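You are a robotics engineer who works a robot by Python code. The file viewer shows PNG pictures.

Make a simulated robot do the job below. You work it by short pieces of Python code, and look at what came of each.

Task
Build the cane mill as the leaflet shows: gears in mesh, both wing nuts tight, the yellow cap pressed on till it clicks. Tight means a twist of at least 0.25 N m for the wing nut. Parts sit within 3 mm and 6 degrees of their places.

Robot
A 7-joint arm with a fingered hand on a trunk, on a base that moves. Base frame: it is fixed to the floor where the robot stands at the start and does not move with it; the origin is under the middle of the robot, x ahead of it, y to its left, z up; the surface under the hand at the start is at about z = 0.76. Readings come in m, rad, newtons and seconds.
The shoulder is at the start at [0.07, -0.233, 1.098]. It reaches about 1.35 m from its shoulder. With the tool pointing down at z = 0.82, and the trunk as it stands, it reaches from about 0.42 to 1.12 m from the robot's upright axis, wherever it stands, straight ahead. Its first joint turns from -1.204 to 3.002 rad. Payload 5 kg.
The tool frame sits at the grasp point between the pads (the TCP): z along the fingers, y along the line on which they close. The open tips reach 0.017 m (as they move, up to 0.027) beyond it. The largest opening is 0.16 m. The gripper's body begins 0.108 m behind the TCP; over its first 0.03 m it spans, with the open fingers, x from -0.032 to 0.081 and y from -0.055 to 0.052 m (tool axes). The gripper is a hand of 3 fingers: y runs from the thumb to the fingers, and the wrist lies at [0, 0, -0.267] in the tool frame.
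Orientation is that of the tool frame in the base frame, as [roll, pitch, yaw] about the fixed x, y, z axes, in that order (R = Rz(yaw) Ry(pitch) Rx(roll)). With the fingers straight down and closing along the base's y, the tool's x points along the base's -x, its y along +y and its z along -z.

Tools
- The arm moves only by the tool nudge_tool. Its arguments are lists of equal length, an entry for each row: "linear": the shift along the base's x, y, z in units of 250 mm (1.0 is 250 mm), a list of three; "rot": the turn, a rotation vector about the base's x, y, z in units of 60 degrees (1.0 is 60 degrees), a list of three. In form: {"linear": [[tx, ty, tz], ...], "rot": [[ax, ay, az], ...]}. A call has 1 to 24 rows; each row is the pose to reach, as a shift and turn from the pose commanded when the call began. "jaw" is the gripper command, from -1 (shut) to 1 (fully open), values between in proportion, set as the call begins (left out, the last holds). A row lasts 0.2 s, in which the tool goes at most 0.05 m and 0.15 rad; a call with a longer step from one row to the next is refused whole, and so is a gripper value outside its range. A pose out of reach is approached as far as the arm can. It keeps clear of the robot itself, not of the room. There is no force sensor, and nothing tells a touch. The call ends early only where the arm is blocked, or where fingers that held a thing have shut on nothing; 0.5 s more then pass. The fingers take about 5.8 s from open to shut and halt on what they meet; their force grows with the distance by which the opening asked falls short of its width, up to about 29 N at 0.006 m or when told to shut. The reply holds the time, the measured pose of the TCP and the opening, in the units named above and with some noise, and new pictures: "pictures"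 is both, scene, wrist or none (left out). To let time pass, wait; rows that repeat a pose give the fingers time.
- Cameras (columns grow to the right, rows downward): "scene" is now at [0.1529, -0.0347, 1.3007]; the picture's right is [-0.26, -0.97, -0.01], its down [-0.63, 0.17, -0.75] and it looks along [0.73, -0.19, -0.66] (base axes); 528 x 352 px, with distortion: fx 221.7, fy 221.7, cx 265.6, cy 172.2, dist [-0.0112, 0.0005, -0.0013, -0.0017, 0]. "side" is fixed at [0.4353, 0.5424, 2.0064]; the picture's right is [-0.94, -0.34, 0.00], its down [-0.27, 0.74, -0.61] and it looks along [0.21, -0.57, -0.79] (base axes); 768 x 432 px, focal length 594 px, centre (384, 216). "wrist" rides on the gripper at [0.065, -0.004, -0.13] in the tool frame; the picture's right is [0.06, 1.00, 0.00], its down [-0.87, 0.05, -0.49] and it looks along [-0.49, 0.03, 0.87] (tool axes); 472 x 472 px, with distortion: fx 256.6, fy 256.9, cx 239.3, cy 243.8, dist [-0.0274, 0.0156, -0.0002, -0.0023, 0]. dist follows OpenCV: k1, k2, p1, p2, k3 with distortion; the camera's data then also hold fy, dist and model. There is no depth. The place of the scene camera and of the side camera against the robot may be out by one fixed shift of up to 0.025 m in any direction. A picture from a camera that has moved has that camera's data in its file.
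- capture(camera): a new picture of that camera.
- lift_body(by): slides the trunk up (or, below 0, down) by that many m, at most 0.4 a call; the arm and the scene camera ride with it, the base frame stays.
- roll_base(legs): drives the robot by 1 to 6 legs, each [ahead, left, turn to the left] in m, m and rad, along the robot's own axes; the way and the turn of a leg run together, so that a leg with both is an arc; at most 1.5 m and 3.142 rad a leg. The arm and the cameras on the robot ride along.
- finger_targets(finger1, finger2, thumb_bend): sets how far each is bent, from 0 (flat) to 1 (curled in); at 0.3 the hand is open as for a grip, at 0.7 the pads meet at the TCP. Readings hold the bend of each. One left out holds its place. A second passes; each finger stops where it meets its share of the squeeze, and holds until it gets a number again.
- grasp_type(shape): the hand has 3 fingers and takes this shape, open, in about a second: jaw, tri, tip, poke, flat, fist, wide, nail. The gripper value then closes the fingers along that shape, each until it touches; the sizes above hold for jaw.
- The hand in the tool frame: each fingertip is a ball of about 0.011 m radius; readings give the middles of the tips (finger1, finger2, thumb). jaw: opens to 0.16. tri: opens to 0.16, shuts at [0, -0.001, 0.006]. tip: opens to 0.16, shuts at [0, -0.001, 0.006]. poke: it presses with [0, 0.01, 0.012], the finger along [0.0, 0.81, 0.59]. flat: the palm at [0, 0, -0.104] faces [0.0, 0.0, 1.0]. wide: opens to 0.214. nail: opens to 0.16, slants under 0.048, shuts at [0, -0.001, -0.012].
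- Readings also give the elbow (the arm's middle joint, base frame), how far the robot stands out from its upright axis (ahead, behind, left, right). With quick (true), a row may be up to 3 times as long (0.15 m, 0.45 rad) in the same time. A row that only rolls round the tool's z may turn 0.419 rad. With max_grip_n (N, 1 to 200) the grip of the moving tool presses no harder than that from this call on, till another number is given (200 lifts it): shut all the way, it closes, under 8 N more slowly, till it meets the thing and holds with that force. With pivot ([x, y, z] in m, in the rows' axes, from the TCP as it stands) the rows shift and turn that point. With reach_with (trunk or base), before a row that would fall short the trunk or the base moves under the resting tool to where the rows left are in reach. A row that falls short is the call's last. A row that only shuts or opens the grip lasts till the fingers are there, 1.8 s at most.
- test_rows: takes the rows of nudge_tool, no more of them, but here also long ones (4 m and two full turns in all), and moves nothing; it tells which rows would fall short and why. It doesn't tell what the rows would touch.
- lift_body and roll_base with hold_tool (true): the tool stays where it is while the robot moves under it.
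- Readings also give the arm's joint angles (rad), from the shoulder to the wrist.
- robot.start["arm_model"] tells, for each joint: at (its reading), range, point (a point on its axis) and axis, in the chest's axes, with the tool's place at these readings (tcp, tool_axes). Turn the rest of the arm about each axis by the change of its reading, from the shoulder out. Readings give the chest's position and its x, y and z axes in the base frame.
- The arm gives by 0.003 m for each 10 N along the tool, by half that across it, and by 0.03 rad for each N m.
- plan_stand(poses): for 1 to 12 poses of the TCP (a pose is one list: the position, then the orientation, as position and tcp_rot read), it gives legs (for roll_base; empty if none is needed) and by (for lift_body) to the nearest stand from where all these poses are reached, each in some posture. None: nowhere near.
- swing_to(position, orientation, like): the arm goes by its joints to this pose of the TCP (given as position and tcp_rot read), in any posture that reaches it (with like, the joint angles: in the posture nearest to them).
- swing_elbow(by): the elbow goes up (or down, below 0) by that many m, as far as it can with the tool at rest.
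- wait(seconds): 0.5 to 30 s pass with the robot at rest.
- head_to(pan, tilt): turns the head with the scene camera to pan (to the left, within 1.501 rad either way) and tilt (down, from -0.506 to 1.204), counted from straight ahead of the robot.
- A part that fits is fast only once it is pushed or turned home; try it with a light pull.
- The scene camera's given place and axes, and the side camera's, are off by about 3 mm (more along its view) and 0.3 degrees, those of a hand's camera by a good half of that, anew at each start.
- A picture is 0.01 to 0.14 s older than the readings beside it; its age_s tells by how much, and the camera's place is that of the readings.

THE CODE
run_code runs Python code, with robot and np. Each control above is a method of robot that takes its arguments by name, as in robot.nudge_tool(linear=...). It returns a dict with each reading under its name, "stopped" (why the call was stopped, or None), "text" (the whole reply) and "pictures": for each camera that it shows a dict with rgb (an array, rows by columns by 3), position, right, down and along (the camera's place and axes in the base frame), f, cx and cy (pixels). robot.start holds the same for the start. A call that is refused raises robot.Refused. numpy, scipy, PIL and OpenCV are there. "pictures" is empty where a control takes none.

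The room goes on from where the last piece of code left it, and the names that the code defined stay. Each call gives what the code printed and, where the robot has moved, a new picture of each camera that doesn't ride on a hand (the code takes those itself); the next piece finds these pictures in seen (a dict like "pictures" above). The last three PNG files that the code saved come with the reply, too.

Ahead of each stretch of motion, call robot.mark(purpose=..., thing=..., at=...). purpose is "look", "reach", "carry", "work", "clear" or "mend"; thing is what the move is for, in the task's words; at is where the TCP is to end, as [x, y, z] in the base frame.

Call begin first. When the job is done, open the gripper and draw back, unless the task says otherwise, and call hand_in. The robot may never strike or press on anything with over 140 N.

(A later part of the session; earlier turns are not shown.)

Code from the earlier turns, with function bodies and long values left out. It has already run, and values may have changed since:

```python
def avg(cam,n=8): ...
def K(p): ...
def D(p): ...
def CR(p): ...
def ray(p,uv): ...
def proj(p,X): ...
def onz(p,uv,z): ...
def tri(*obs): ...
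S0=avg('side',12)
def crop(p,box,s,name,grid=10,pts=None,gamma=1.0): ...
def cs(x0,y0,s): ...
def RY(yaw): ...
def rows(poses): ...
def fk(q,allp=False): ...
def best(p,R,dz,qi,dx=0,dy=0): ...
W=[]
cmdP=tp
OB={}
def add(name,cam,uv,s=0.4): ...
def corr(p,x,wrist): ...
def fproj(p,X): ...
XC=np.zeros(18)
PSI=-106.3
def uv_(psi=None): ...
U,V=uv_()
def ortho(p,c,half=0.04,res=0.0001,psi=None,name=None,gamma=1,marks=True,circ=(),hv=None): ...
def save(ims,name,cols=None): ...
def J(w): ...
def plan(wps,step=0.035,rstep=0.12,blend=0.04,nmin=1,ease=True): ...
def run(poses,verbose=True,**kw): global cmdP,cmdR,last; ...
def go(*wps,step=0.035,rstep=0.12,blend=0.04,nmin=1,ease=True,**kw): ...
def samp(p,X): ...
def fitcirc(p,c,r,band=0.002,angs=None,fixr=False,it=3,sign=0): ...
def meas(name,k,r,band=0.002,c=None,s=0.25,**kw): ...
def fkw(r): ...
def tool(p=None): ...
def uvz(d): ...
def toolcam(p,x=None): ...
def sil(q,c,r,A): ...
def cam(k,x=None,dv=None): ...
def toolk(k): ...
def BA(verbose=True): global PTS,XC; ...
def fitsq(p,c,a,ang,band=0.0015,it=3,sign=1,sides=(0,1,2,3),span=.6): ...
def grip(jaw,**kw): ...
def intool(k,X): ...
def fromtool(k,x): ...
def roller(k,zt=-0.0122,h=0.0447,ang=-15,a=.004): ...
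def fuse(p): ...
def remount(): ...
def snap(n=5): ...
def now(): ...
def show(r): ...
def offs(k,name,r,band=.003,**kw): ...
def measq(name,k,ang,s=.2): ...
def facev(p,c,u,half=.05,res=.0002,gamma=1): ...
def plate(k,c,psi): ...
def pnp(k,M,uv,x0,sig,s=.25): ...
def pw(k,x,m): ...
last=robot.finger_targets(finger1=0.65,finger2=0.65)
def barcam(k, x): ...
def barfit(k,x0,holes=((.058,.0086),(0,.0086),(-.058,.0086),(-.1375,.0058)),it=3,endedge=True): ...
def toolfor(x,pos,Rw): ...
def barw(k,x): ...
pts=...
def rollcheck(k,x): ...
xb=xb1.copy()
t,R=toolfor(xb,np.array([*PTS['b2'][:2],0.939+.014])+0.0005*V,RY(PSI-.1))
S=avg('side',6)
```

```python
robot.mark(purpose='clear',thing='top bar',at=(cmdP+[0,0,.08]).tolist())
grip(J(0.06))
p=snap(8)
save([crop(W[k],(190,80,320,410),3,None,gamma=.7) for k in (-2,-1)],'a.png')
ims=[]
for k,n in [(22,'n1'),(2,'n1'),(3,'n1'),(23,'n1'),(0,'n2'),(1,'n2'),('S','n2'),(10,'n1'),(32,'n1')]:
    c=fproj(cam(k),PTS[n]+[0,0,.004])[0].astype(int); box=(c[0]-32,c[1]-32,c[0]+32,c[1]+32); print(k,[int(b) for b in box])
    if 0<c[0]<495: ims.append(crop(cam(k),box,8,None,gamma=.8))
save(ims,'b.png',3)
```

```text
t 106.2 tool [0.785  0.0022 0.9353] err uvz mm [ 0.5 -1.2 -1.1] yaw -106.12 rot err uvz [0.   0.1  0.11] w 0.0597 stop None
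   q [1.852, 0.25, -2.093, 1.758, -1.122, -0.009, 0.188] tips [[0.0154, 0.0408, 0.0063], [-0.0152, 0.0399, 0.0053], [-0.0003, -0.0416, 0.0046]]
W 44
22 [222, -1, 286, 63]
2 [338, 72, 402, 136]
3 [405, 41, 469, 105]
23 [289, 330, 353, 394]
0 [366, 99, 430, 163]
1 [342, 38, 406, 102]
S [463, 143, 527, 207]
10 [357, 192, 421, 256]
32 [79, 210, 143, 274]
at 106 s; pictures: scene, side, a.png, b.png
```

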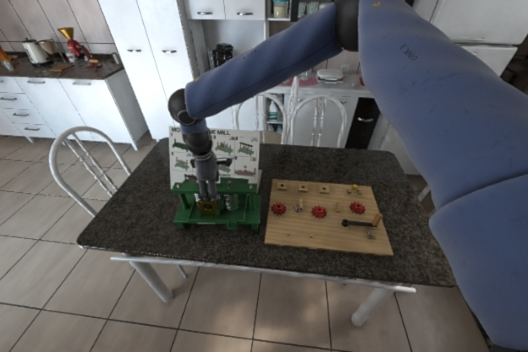

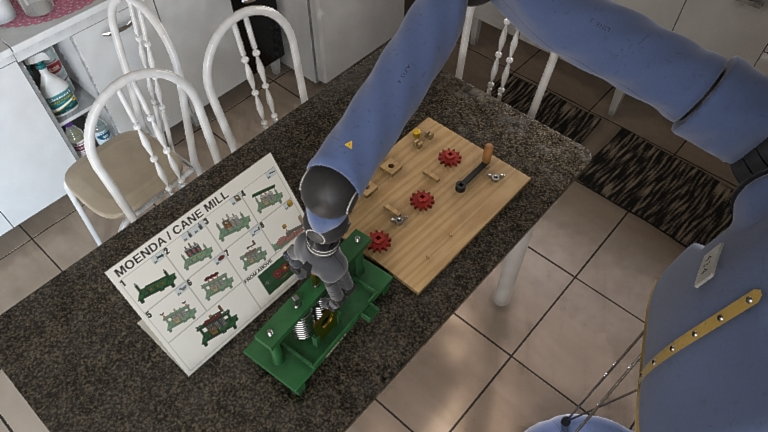

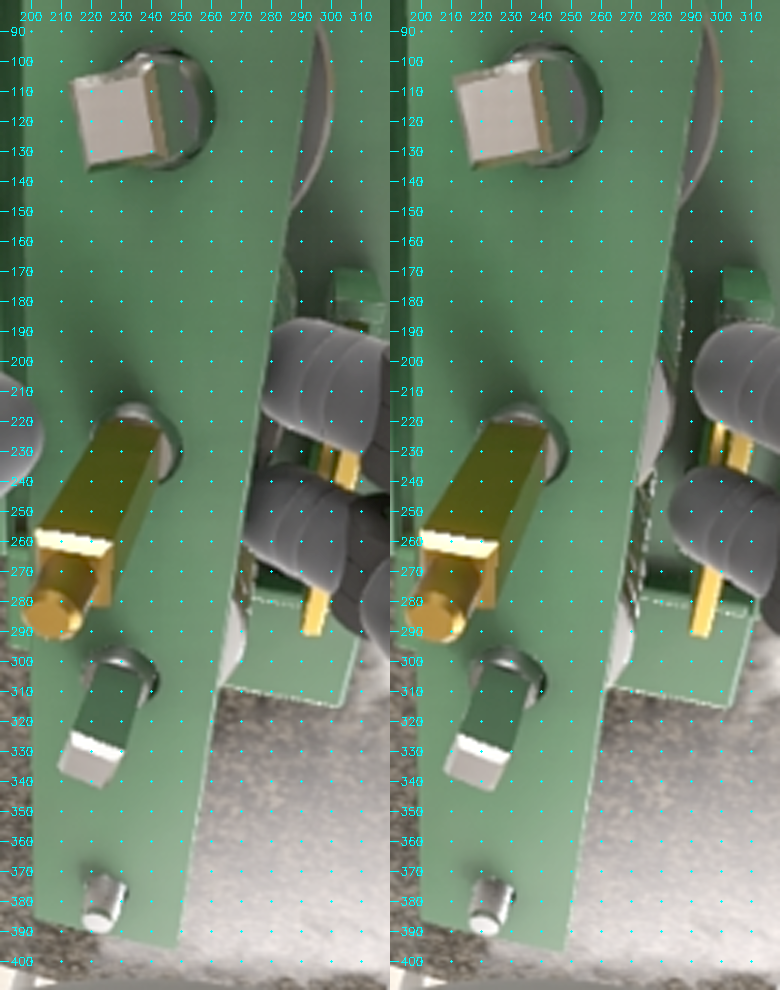

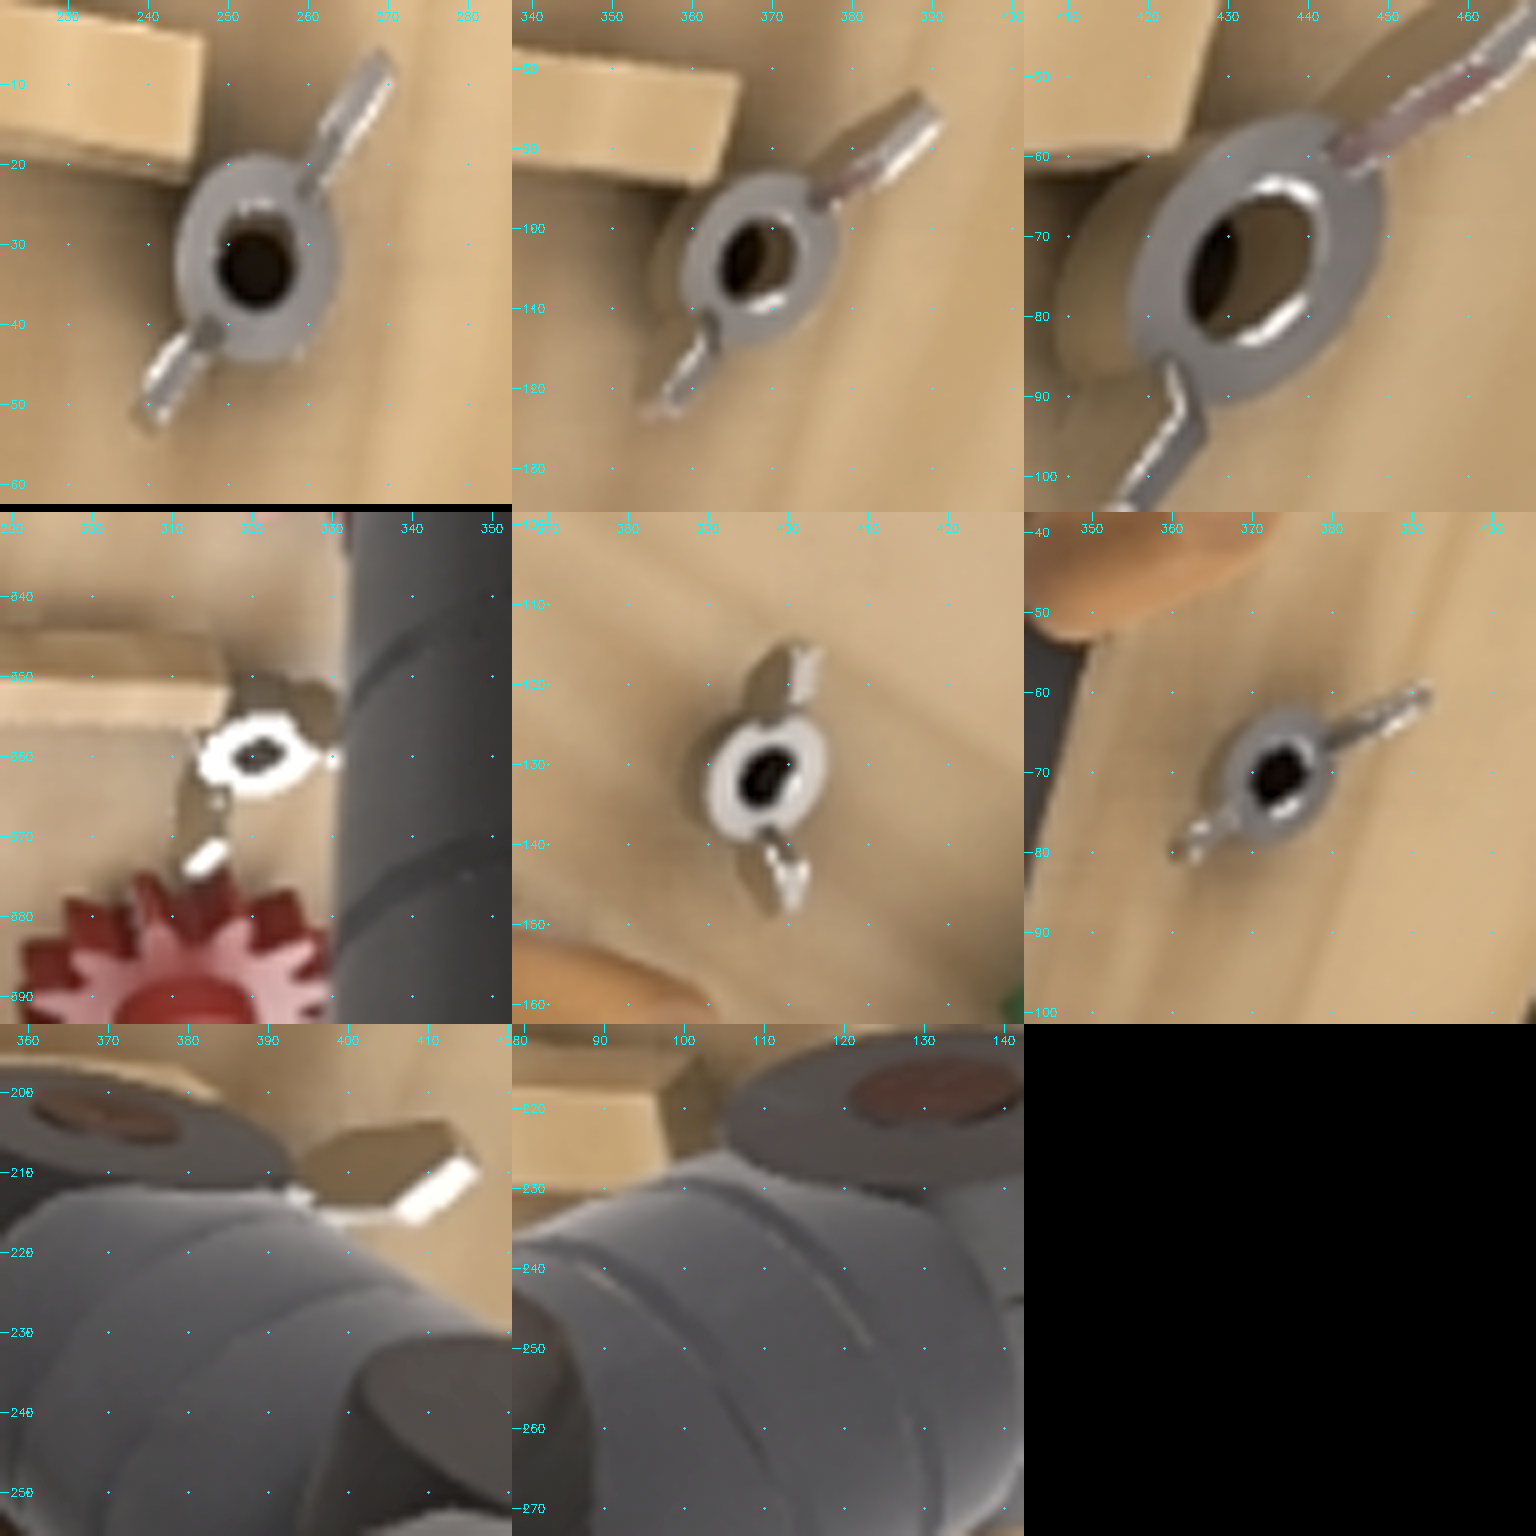

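```python
def ang(d): return np.degrees(np.arctan2(d[1],d[0]))
A_=onz(cam(22),cs(222,0,8)(386,58),.788);B_=onz(cam(22),cs(222,0,8)(143,424),.788); yn1=ang(A_-B_); print(yn1,np.linalg.norm(A_-B_),(A_+B_)/2)
A_=onz(cam(1),cs(342,38,8)(1433-1024,688-512),.788);B_=onz(cam(1),cs(342,38,8)(1172-1024,856-512),.788); yn2=ang(A_-B_); print(yn2,np.linalg.norm(A_-B_),(A_+B_)/2)
save([facev(cam(k),PTS[n],uv_(y)[0],.03,.0001,gamma=.9) for k,n,y in [(3,'n1',yn1),(10,'n1',yn1),(23,'n1',yn1),(24,'n1',yn1),(0,'n2',yn2),('S','n2',yn2)]],'a.png',3)
ortho(cam(22),PTS['n1'],.06,.00015,psi=yn1,name='b.png');
```

```text
-143.2019324223172 0.046859257442733226 [ 0.7167 -0.3222  0.788 ]
-162.60500662831217 0.04845724112923295 [ 0.5185 -0.5485  0.788 ]
at 106 s; pictures: a.png, b.png
```

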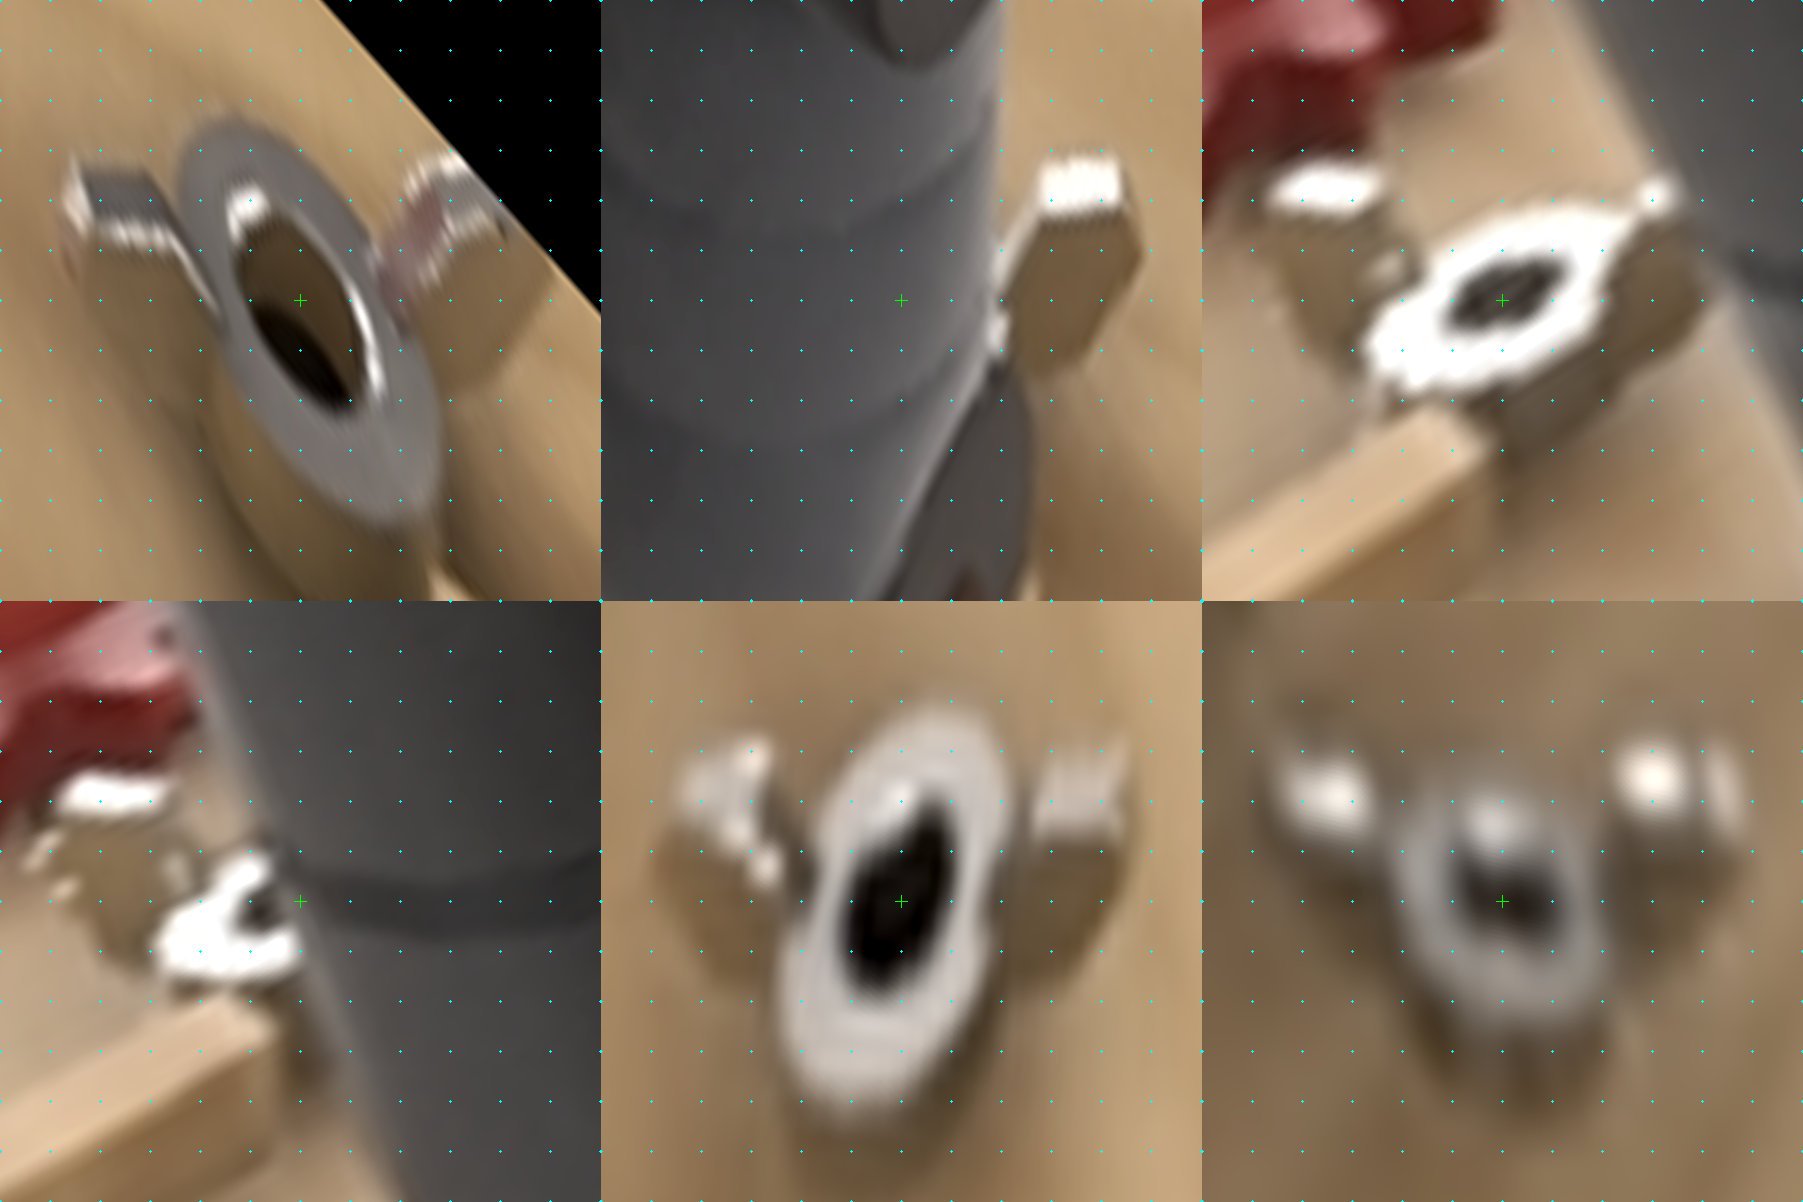

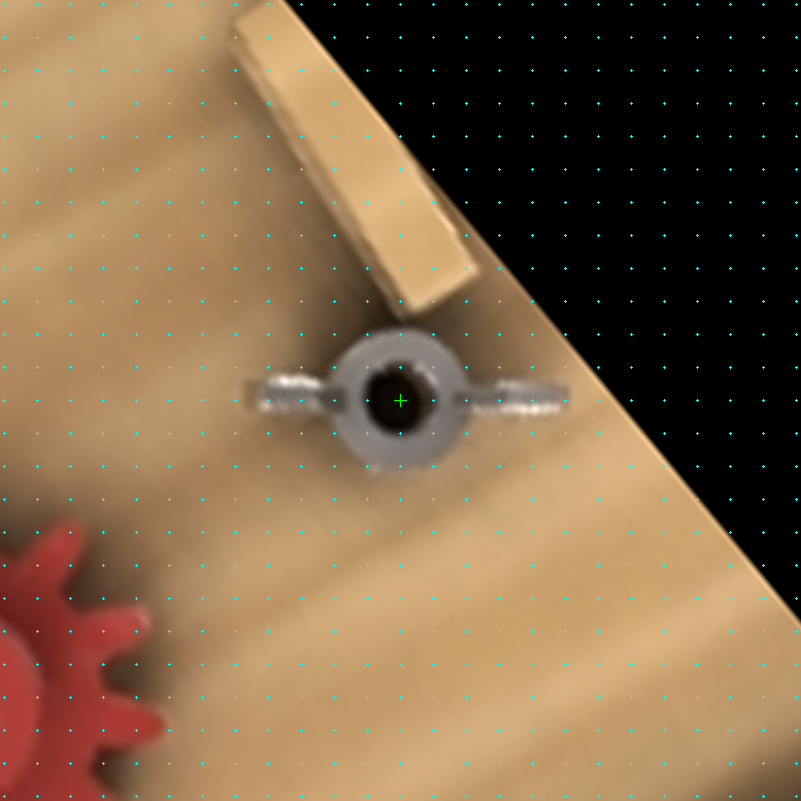

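```python
NT=np.array([.0076,-.0003,0])
R=RY(yn1+77); g=PTS['n1']-R.apply(NT); g[2]=0.7932
robot.mark(purpose='reach',thing='first wing nut',at=g.tolist())
ps=plan([(cmdP+[0,0,.095],RY(PSI)),(cmdP+[0,0,.085]+.16*U,RY(-90)),(g+[0,0,.12],R),(g+[0,0,.035],R)],blend=.035)
print(len(ps),robot.test_rows(**rows(ps[:24]))['text'])
run(ps)
p=snap(8); c,r=meas('n1',len(W)-1,.0105,.002); print(intool(-1,c))
save([crop(p,(130,80,350,330),3.2,None),ortho(cam(-1),c+[0,0,.011],.04,.0001,psi=yn1)],'a.png')
```

```text
17 every row is in reach
fingertips at the last pose, as now bent (base frame): [[0.682, -0.346, 0.822], [0.671, -0.318, 0.822], [0.752, -0.298, 0.823]]
t 110.1 tool [ 0.7132 -0.3156  0.8277] err uvz mm [ 0.4  0.1 -0.5] yaw -66.07 rot err uvz [-0.23  0.13  0.13] w 0.0598 stop None
   q [1.724, 0.799, -2.147, 1.847, -1.094, -0.021, -0.977] tips [[0.0154, 0.0408, 0.0063], [-0.0152, 0.0399, 0.0053], [-0.0003, -0.0416, 0.0046]]
W 45
n1 45 [ 0.7154 -0.3235  0.7818] r 11.95 e 0.57 n 58
[0.0085 0.0013 0.0458]
at 110 s; pictures: scene, side, a.png
```

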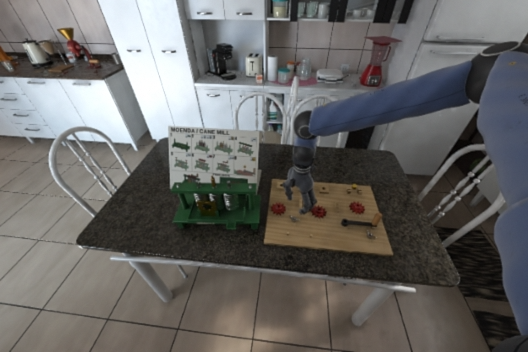

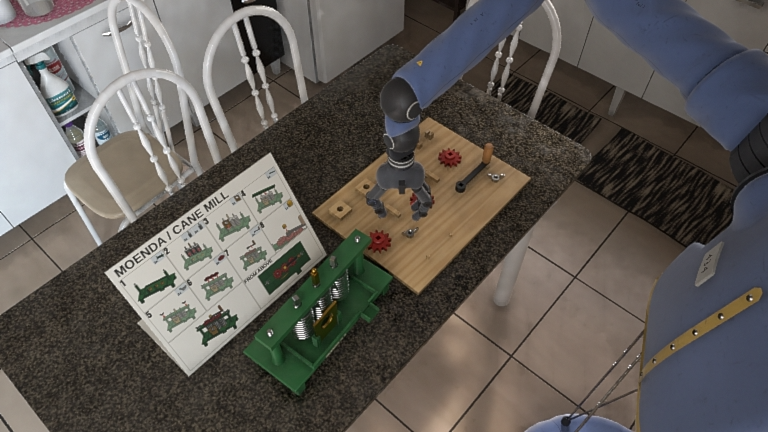

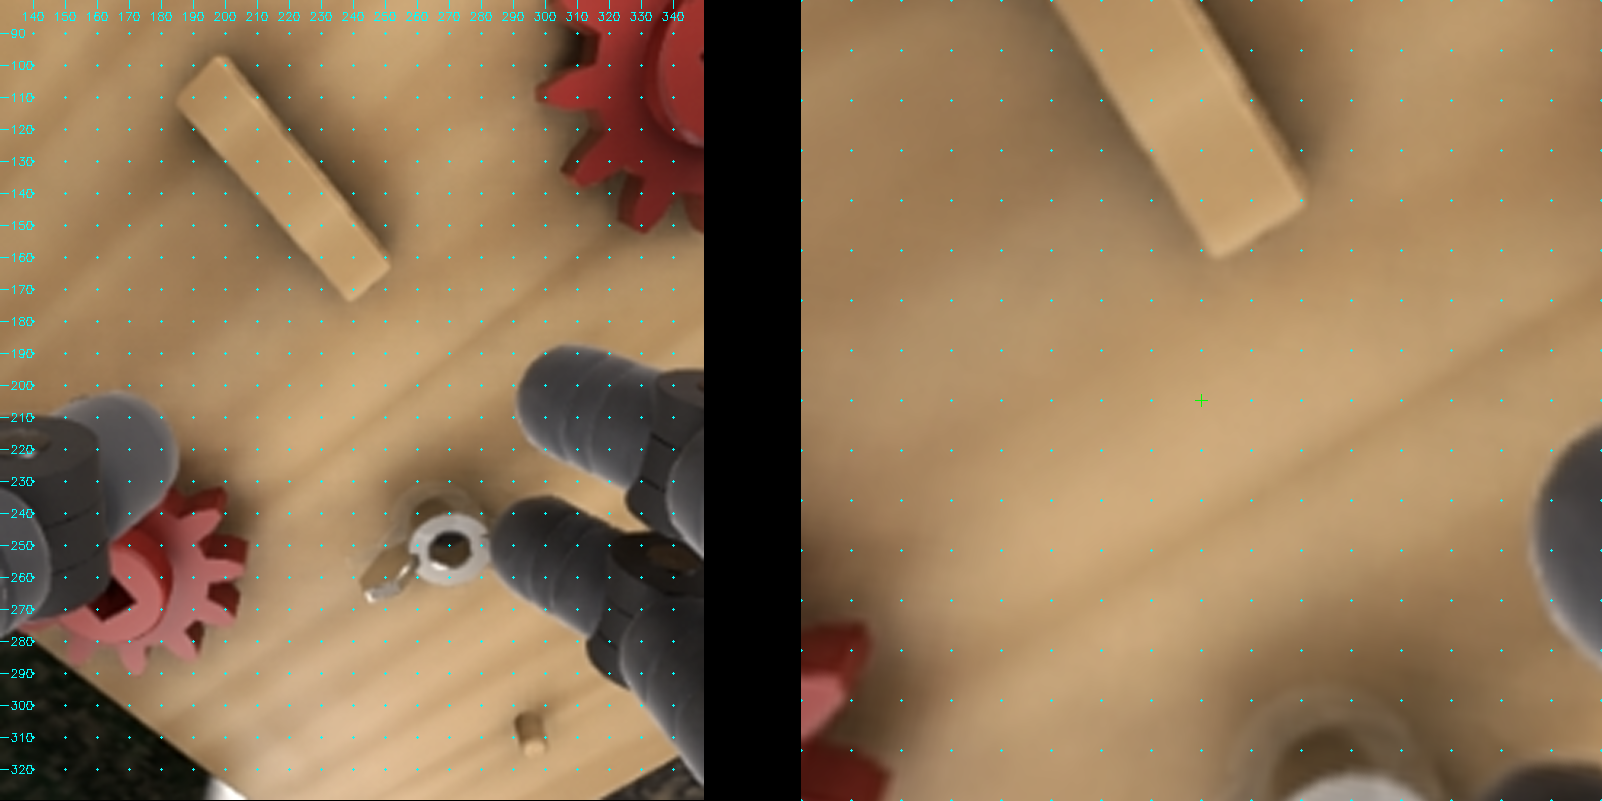

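```python
OB['n1'].pop(45)
p2=avg('wrist',8); print(p2['position'],W[45]['raw']['position'])
S=avg('side',6)
c0=onz(cam(45),cs(130,80,3.2)(450,549),PTS['n1'][2]); c,r,e,n=fitcirc(cam(45),c0,.0105,.002,sign=-1); print(c0,c,r,e,c-PTS['n1'])
save([crop(W[45],(0,0,472,472),2,None,grid=20),crop(p2,(0,0,472,472),2,None,grid=20)],'a.png')
save([crop(S0,(305,105,540,300),4,None),crop(S,(305,105,540,300),4,None,pts=fproj(cam('S'),[c]))],'b.png')
save([ortho(cam(45),c+[0,0,.011],.035,.0001,psi=yn1),ortho(corr(S,XC[6:12],0),c+[0,0,.011],.035,.0001,psi=yn1)],'c.png')
```

```text
[ 0.7436 -0.3747  0.9573] [ 0.7436 -0.3747  0.9573]
[ 0.6704 -0.29    0.7818] [ 0.6701 -0.2896  0.7818] 0.010464642165392918 0.09387740875382161 [-0.0464  0.0323  0.    ]
at 110 s; pictures: a.png, b.png, c.png
```

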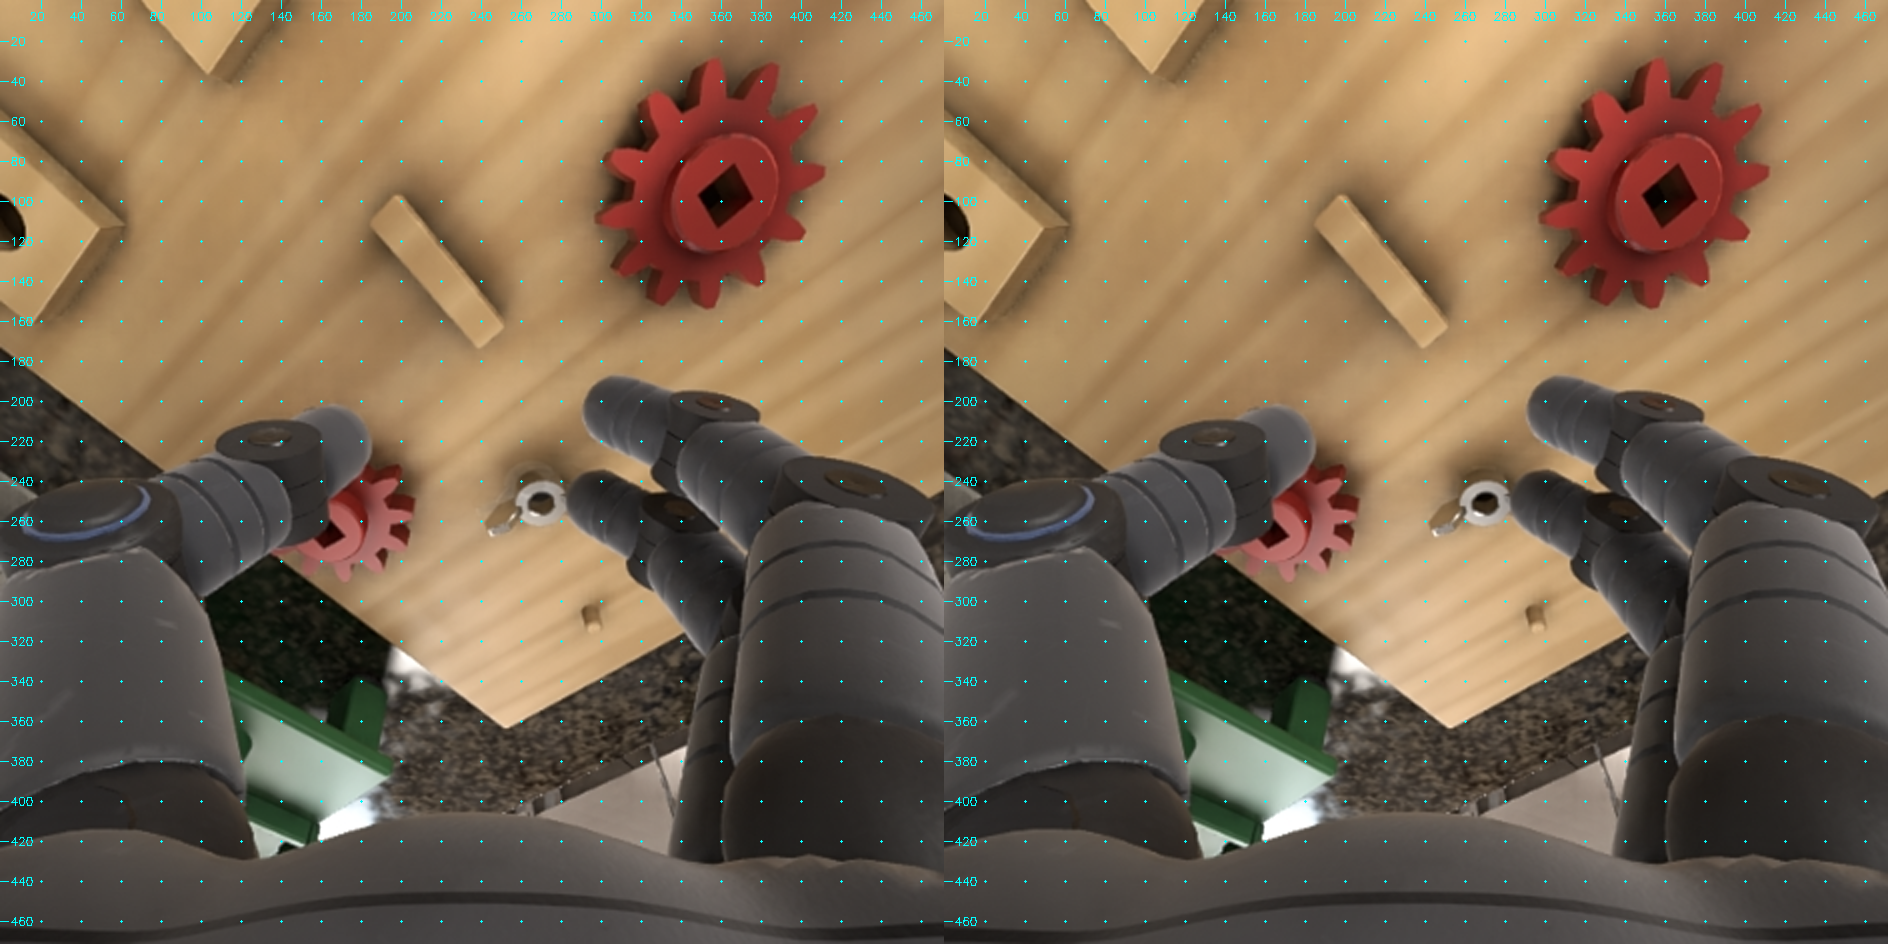

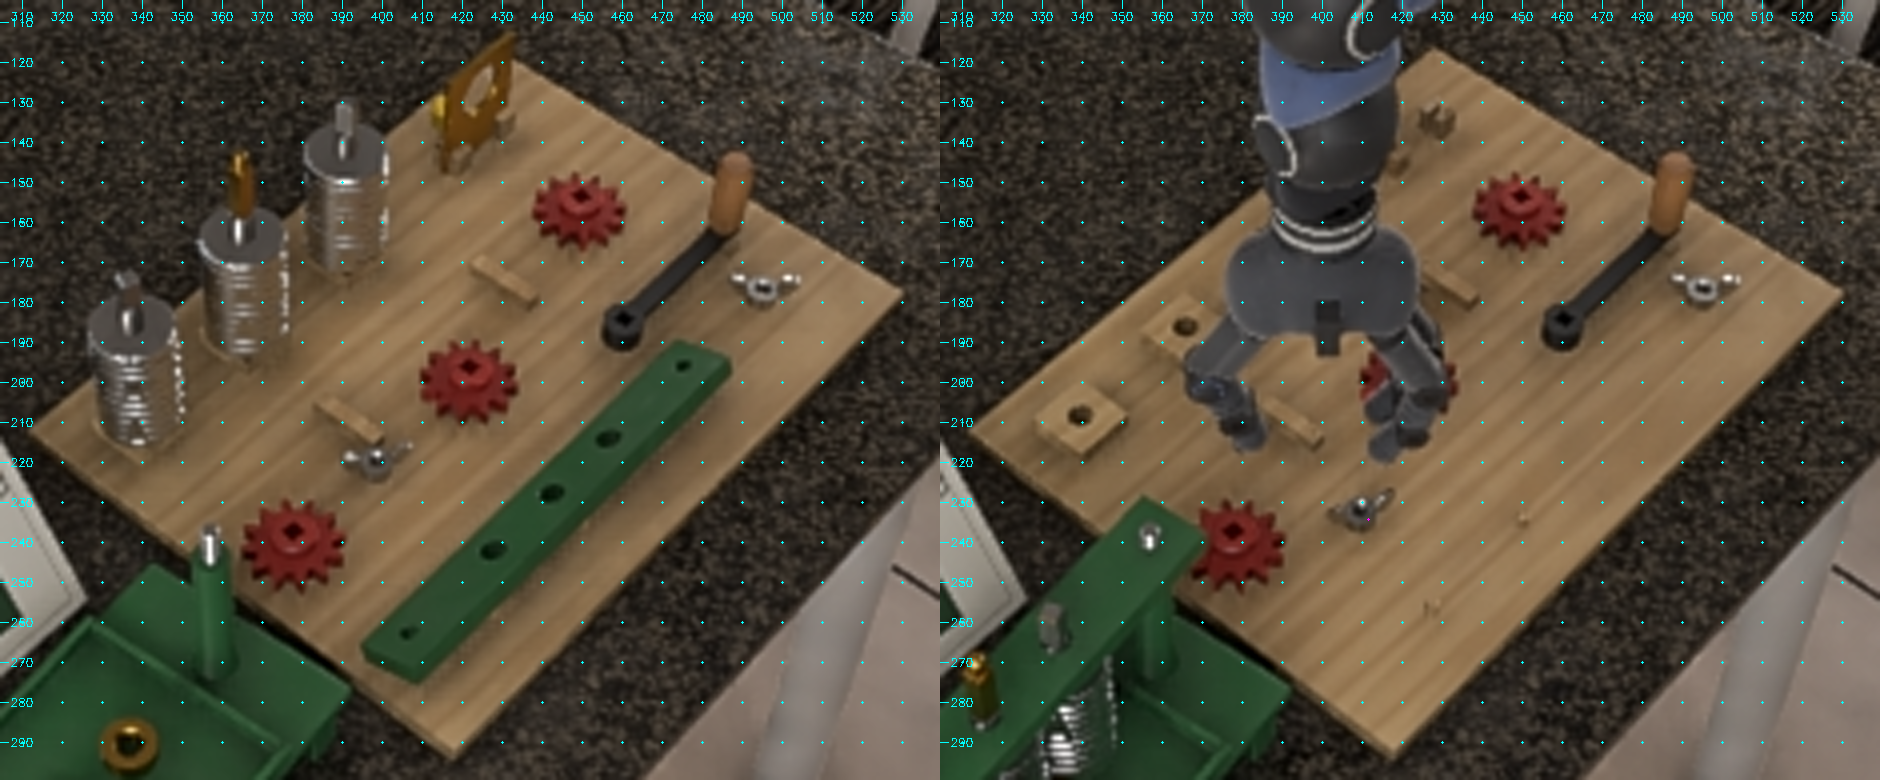

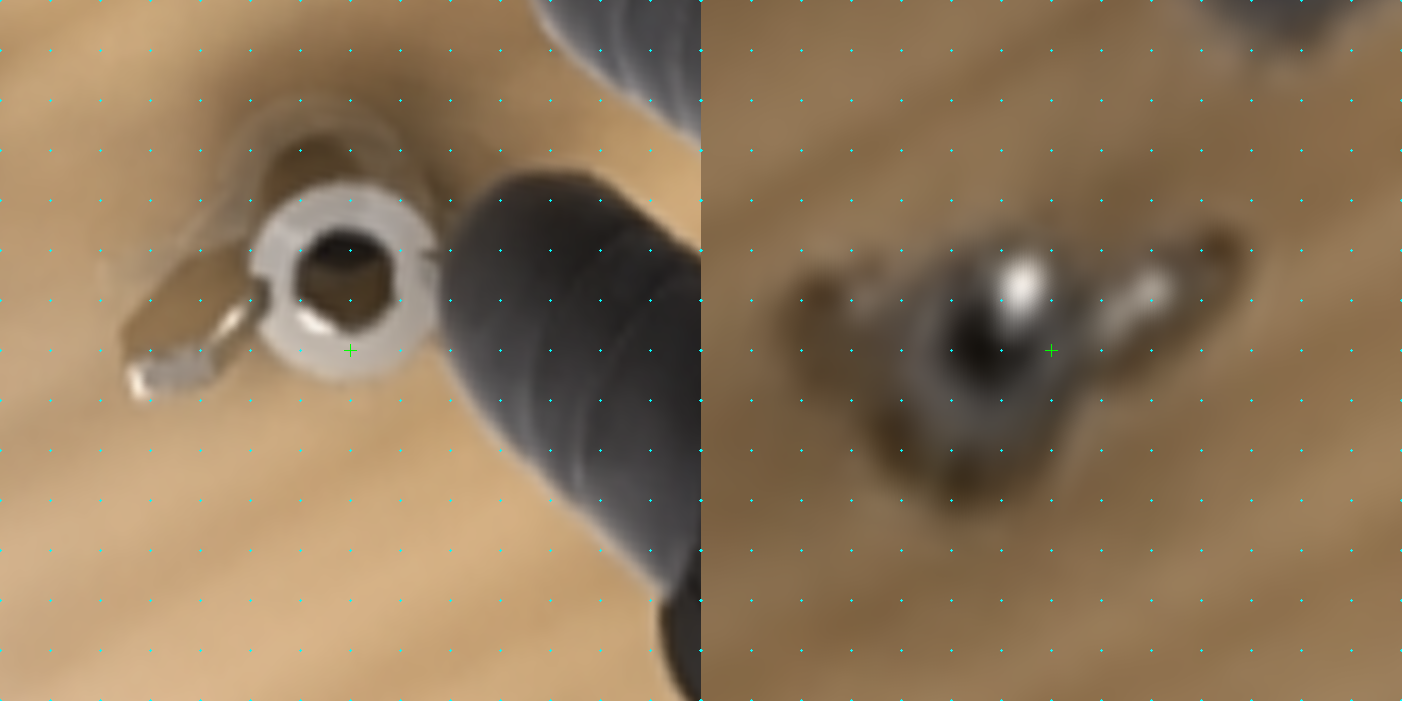

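```python
n1=c.copy(); yn1b=yn1+8
R=RY(yn1b+77); g=n1-R.apply(NT); g[2]=0.7932
robot.mark(purpose='reach',thing='first wing nut',at=g.tolist())
go((g+[0,0,.027],R),step=.025,jaw=J(0.058))
p=snap(8); c,r,e,n=fitcirc(cam(-1),n1,.0105,.003,sign=-1); print(c,r,e,intool(-1,c))
save([crop(p,(130,80,350,330),3.2,None),ortho(cam(-1),c+[0,0,.011],.04,.0001,psi=yn1b)],'a.png')
```

```text
t 111.4 tool [ 0.6642 -0.2831  0.8209] err uvz mm [ 0.3 -1.7  0.7] yaw -58.30 rot err uvz [-0.02  0.2  -0.09] w 0.0585 stop None
   q [1.709, 0.796, -2.149, 1.965, -1.089, -0.091, -1.005] tips [[0.015, 0.04, 0.0057], [-0.0152, 0.0387, 0.0057], [0.0003, -0.041, 0.0044]]
W 46
[ 0.6701 -0.2901  0.7818] 0.010488350772430315 0.0990959376335693 [ 0.0092 -0.0012  0.0391]
at 111 s; pictures: scene, side, a.png
```

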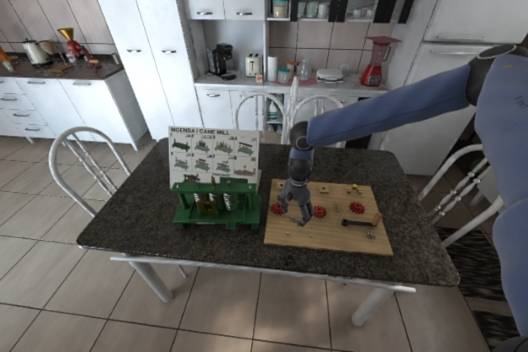

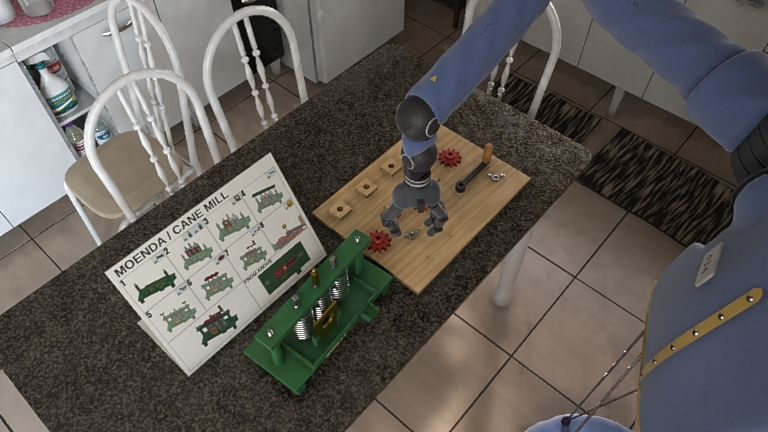

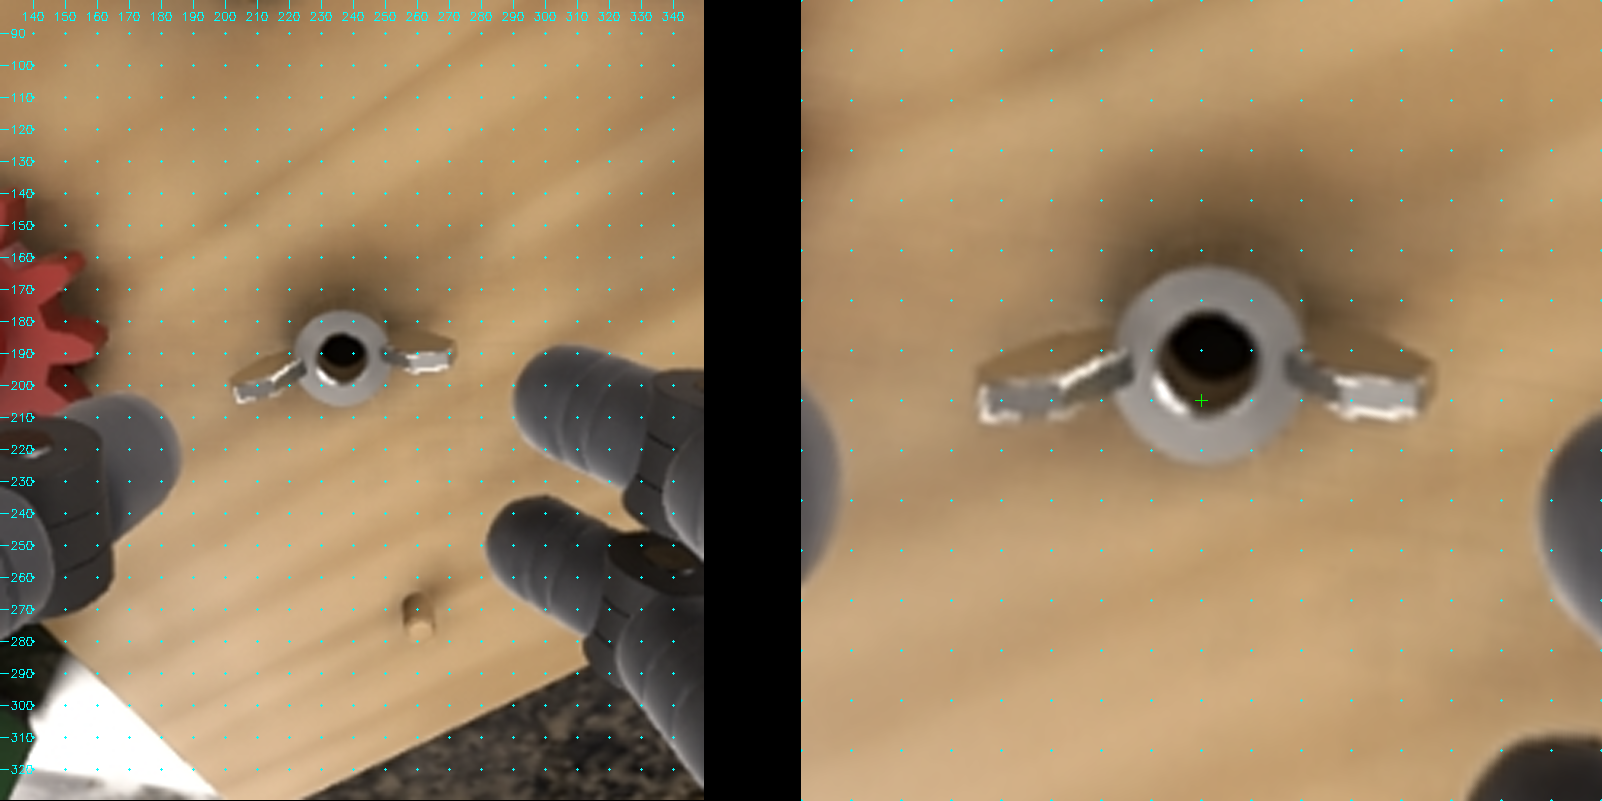

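```python
n1=(n1+2*c)/3; yn1b+=.5
R=RY(yn1b+77); g=n1-R.apply(NT); g[2]=0.7927
go((g,R),step=.012)
p=snap(8); c,r,e,n=fitcirc(cam(-1),n1,.0105,.003,sign=-1); print(c,r,e,intool(-1,c))
T=[fromtool(-1,t) for t in last['fingertips']]; un,vn=uv_(yn1b); print([(round((t-c)@un*1e3,1),round((t-c)@vn*1e3,1),round((t-c)[2]*1e3,1)) for t in T])
save([crop(p,(130,110,350,300),3.2,None),ortho(cam(-1),c+[0,0,.006],.05,.00012,psi=yn1b,hv=.035)],'a.png')
```

```text
t 112.6 tool [ 0.6666 -0.2843  0.7928] err uvz mm [0.3 0.9 0.1] yaw -57.92 rot err uvz [-0.22 -0.22 -0.22] w 0.0585 stop None
   q [1.672, 0.777, -2.166, 1.929, -1.059, -0.11, -1.03] tips [[0.015, 0.04, 0.0057], [-0.0152, 0.0387, 0.0057], [0.0003, -0.041, 0.0044]]
W 47
[ 0.6707 -0.2901  0.7818] 0.010521021141686277 0.09759040781962425 [ 0.0072 -0.0004  0.0111]
[(np.float64(41.1), np.float64(-1.6), np.float64(5.6)), (np.float64(32.9), np.float64(-30.7), np.float64(5.6)), (np.float64(-41.1), np.float64(2.6), np.float64(6.4))]
at 113 s; pictures: scene, side, a.png
```

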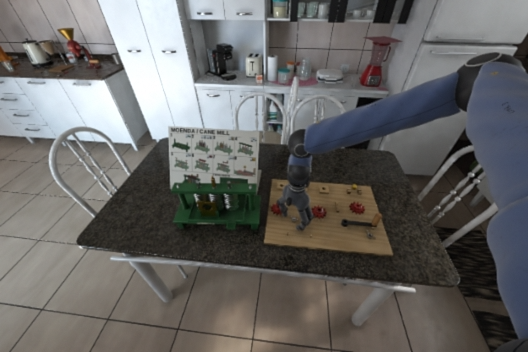

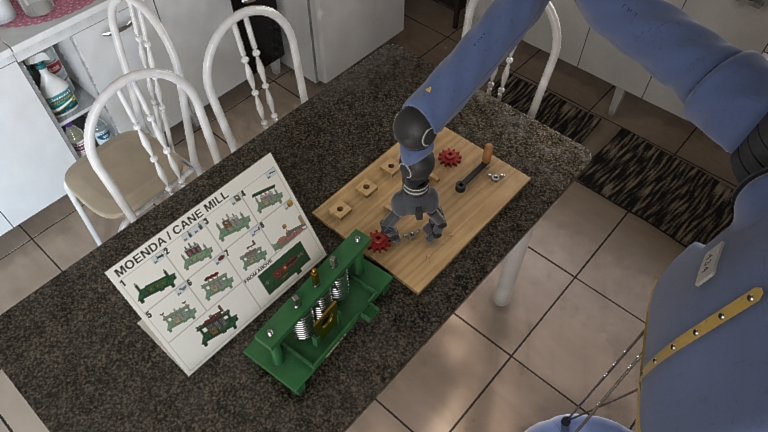

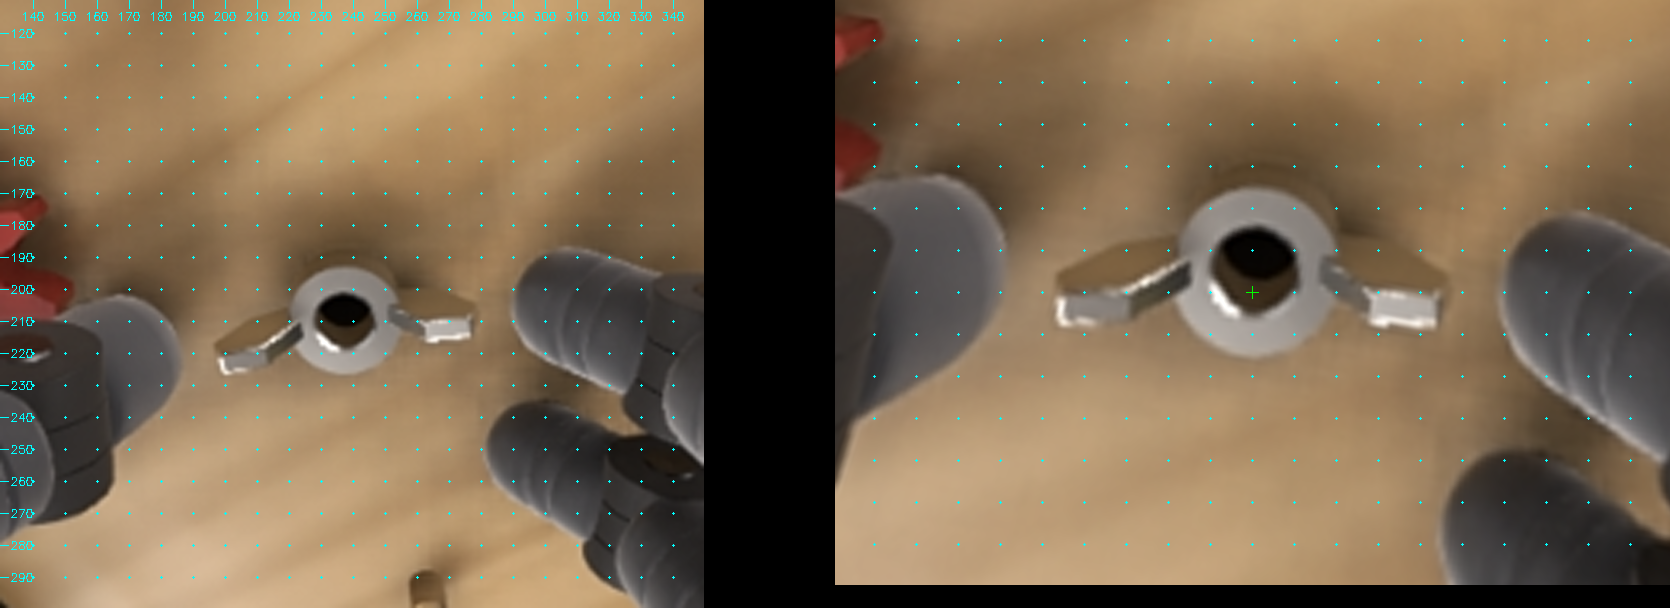

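```python
def fing(**kw):
    global last
    last=robot.finger_targets(**kw); print('t',last['t'],last['position'],last['fingertips'],last['bend'],last['grip_width'],last['stopped'])
fing(finger1=0.7,thumb_bend=0.7)
p=snap(8); c,r,e,n=fitcirc(cam(-1),n1,.0105,.003,sign=-1); print(c,r,e,intool(-1,c))
save([crop(p,(130,110,350,300),3.2,None),ortho(cam(-1),c+[0,0,.006],.05,.00012,psi=yn1b,hv=.035)],'a.png')
```

```text
t 113.9 [0.6662, -0.2838, 0.7934] [[0.0153, 0.0216, 0.0093], [-0.0152, 0.0387, 0.0057], [-0.0002, 0.0037, -0.0005]] [0.63, 0.56, 0.73] 0.0116 None
W 48
[ 0.6715 -0.2916  0.7818] 0.01301203788780579 0.9437107296143727 [ 0.009  -0.0006  0.0116]
at 114 s; pictures: scene, side, a.png
```

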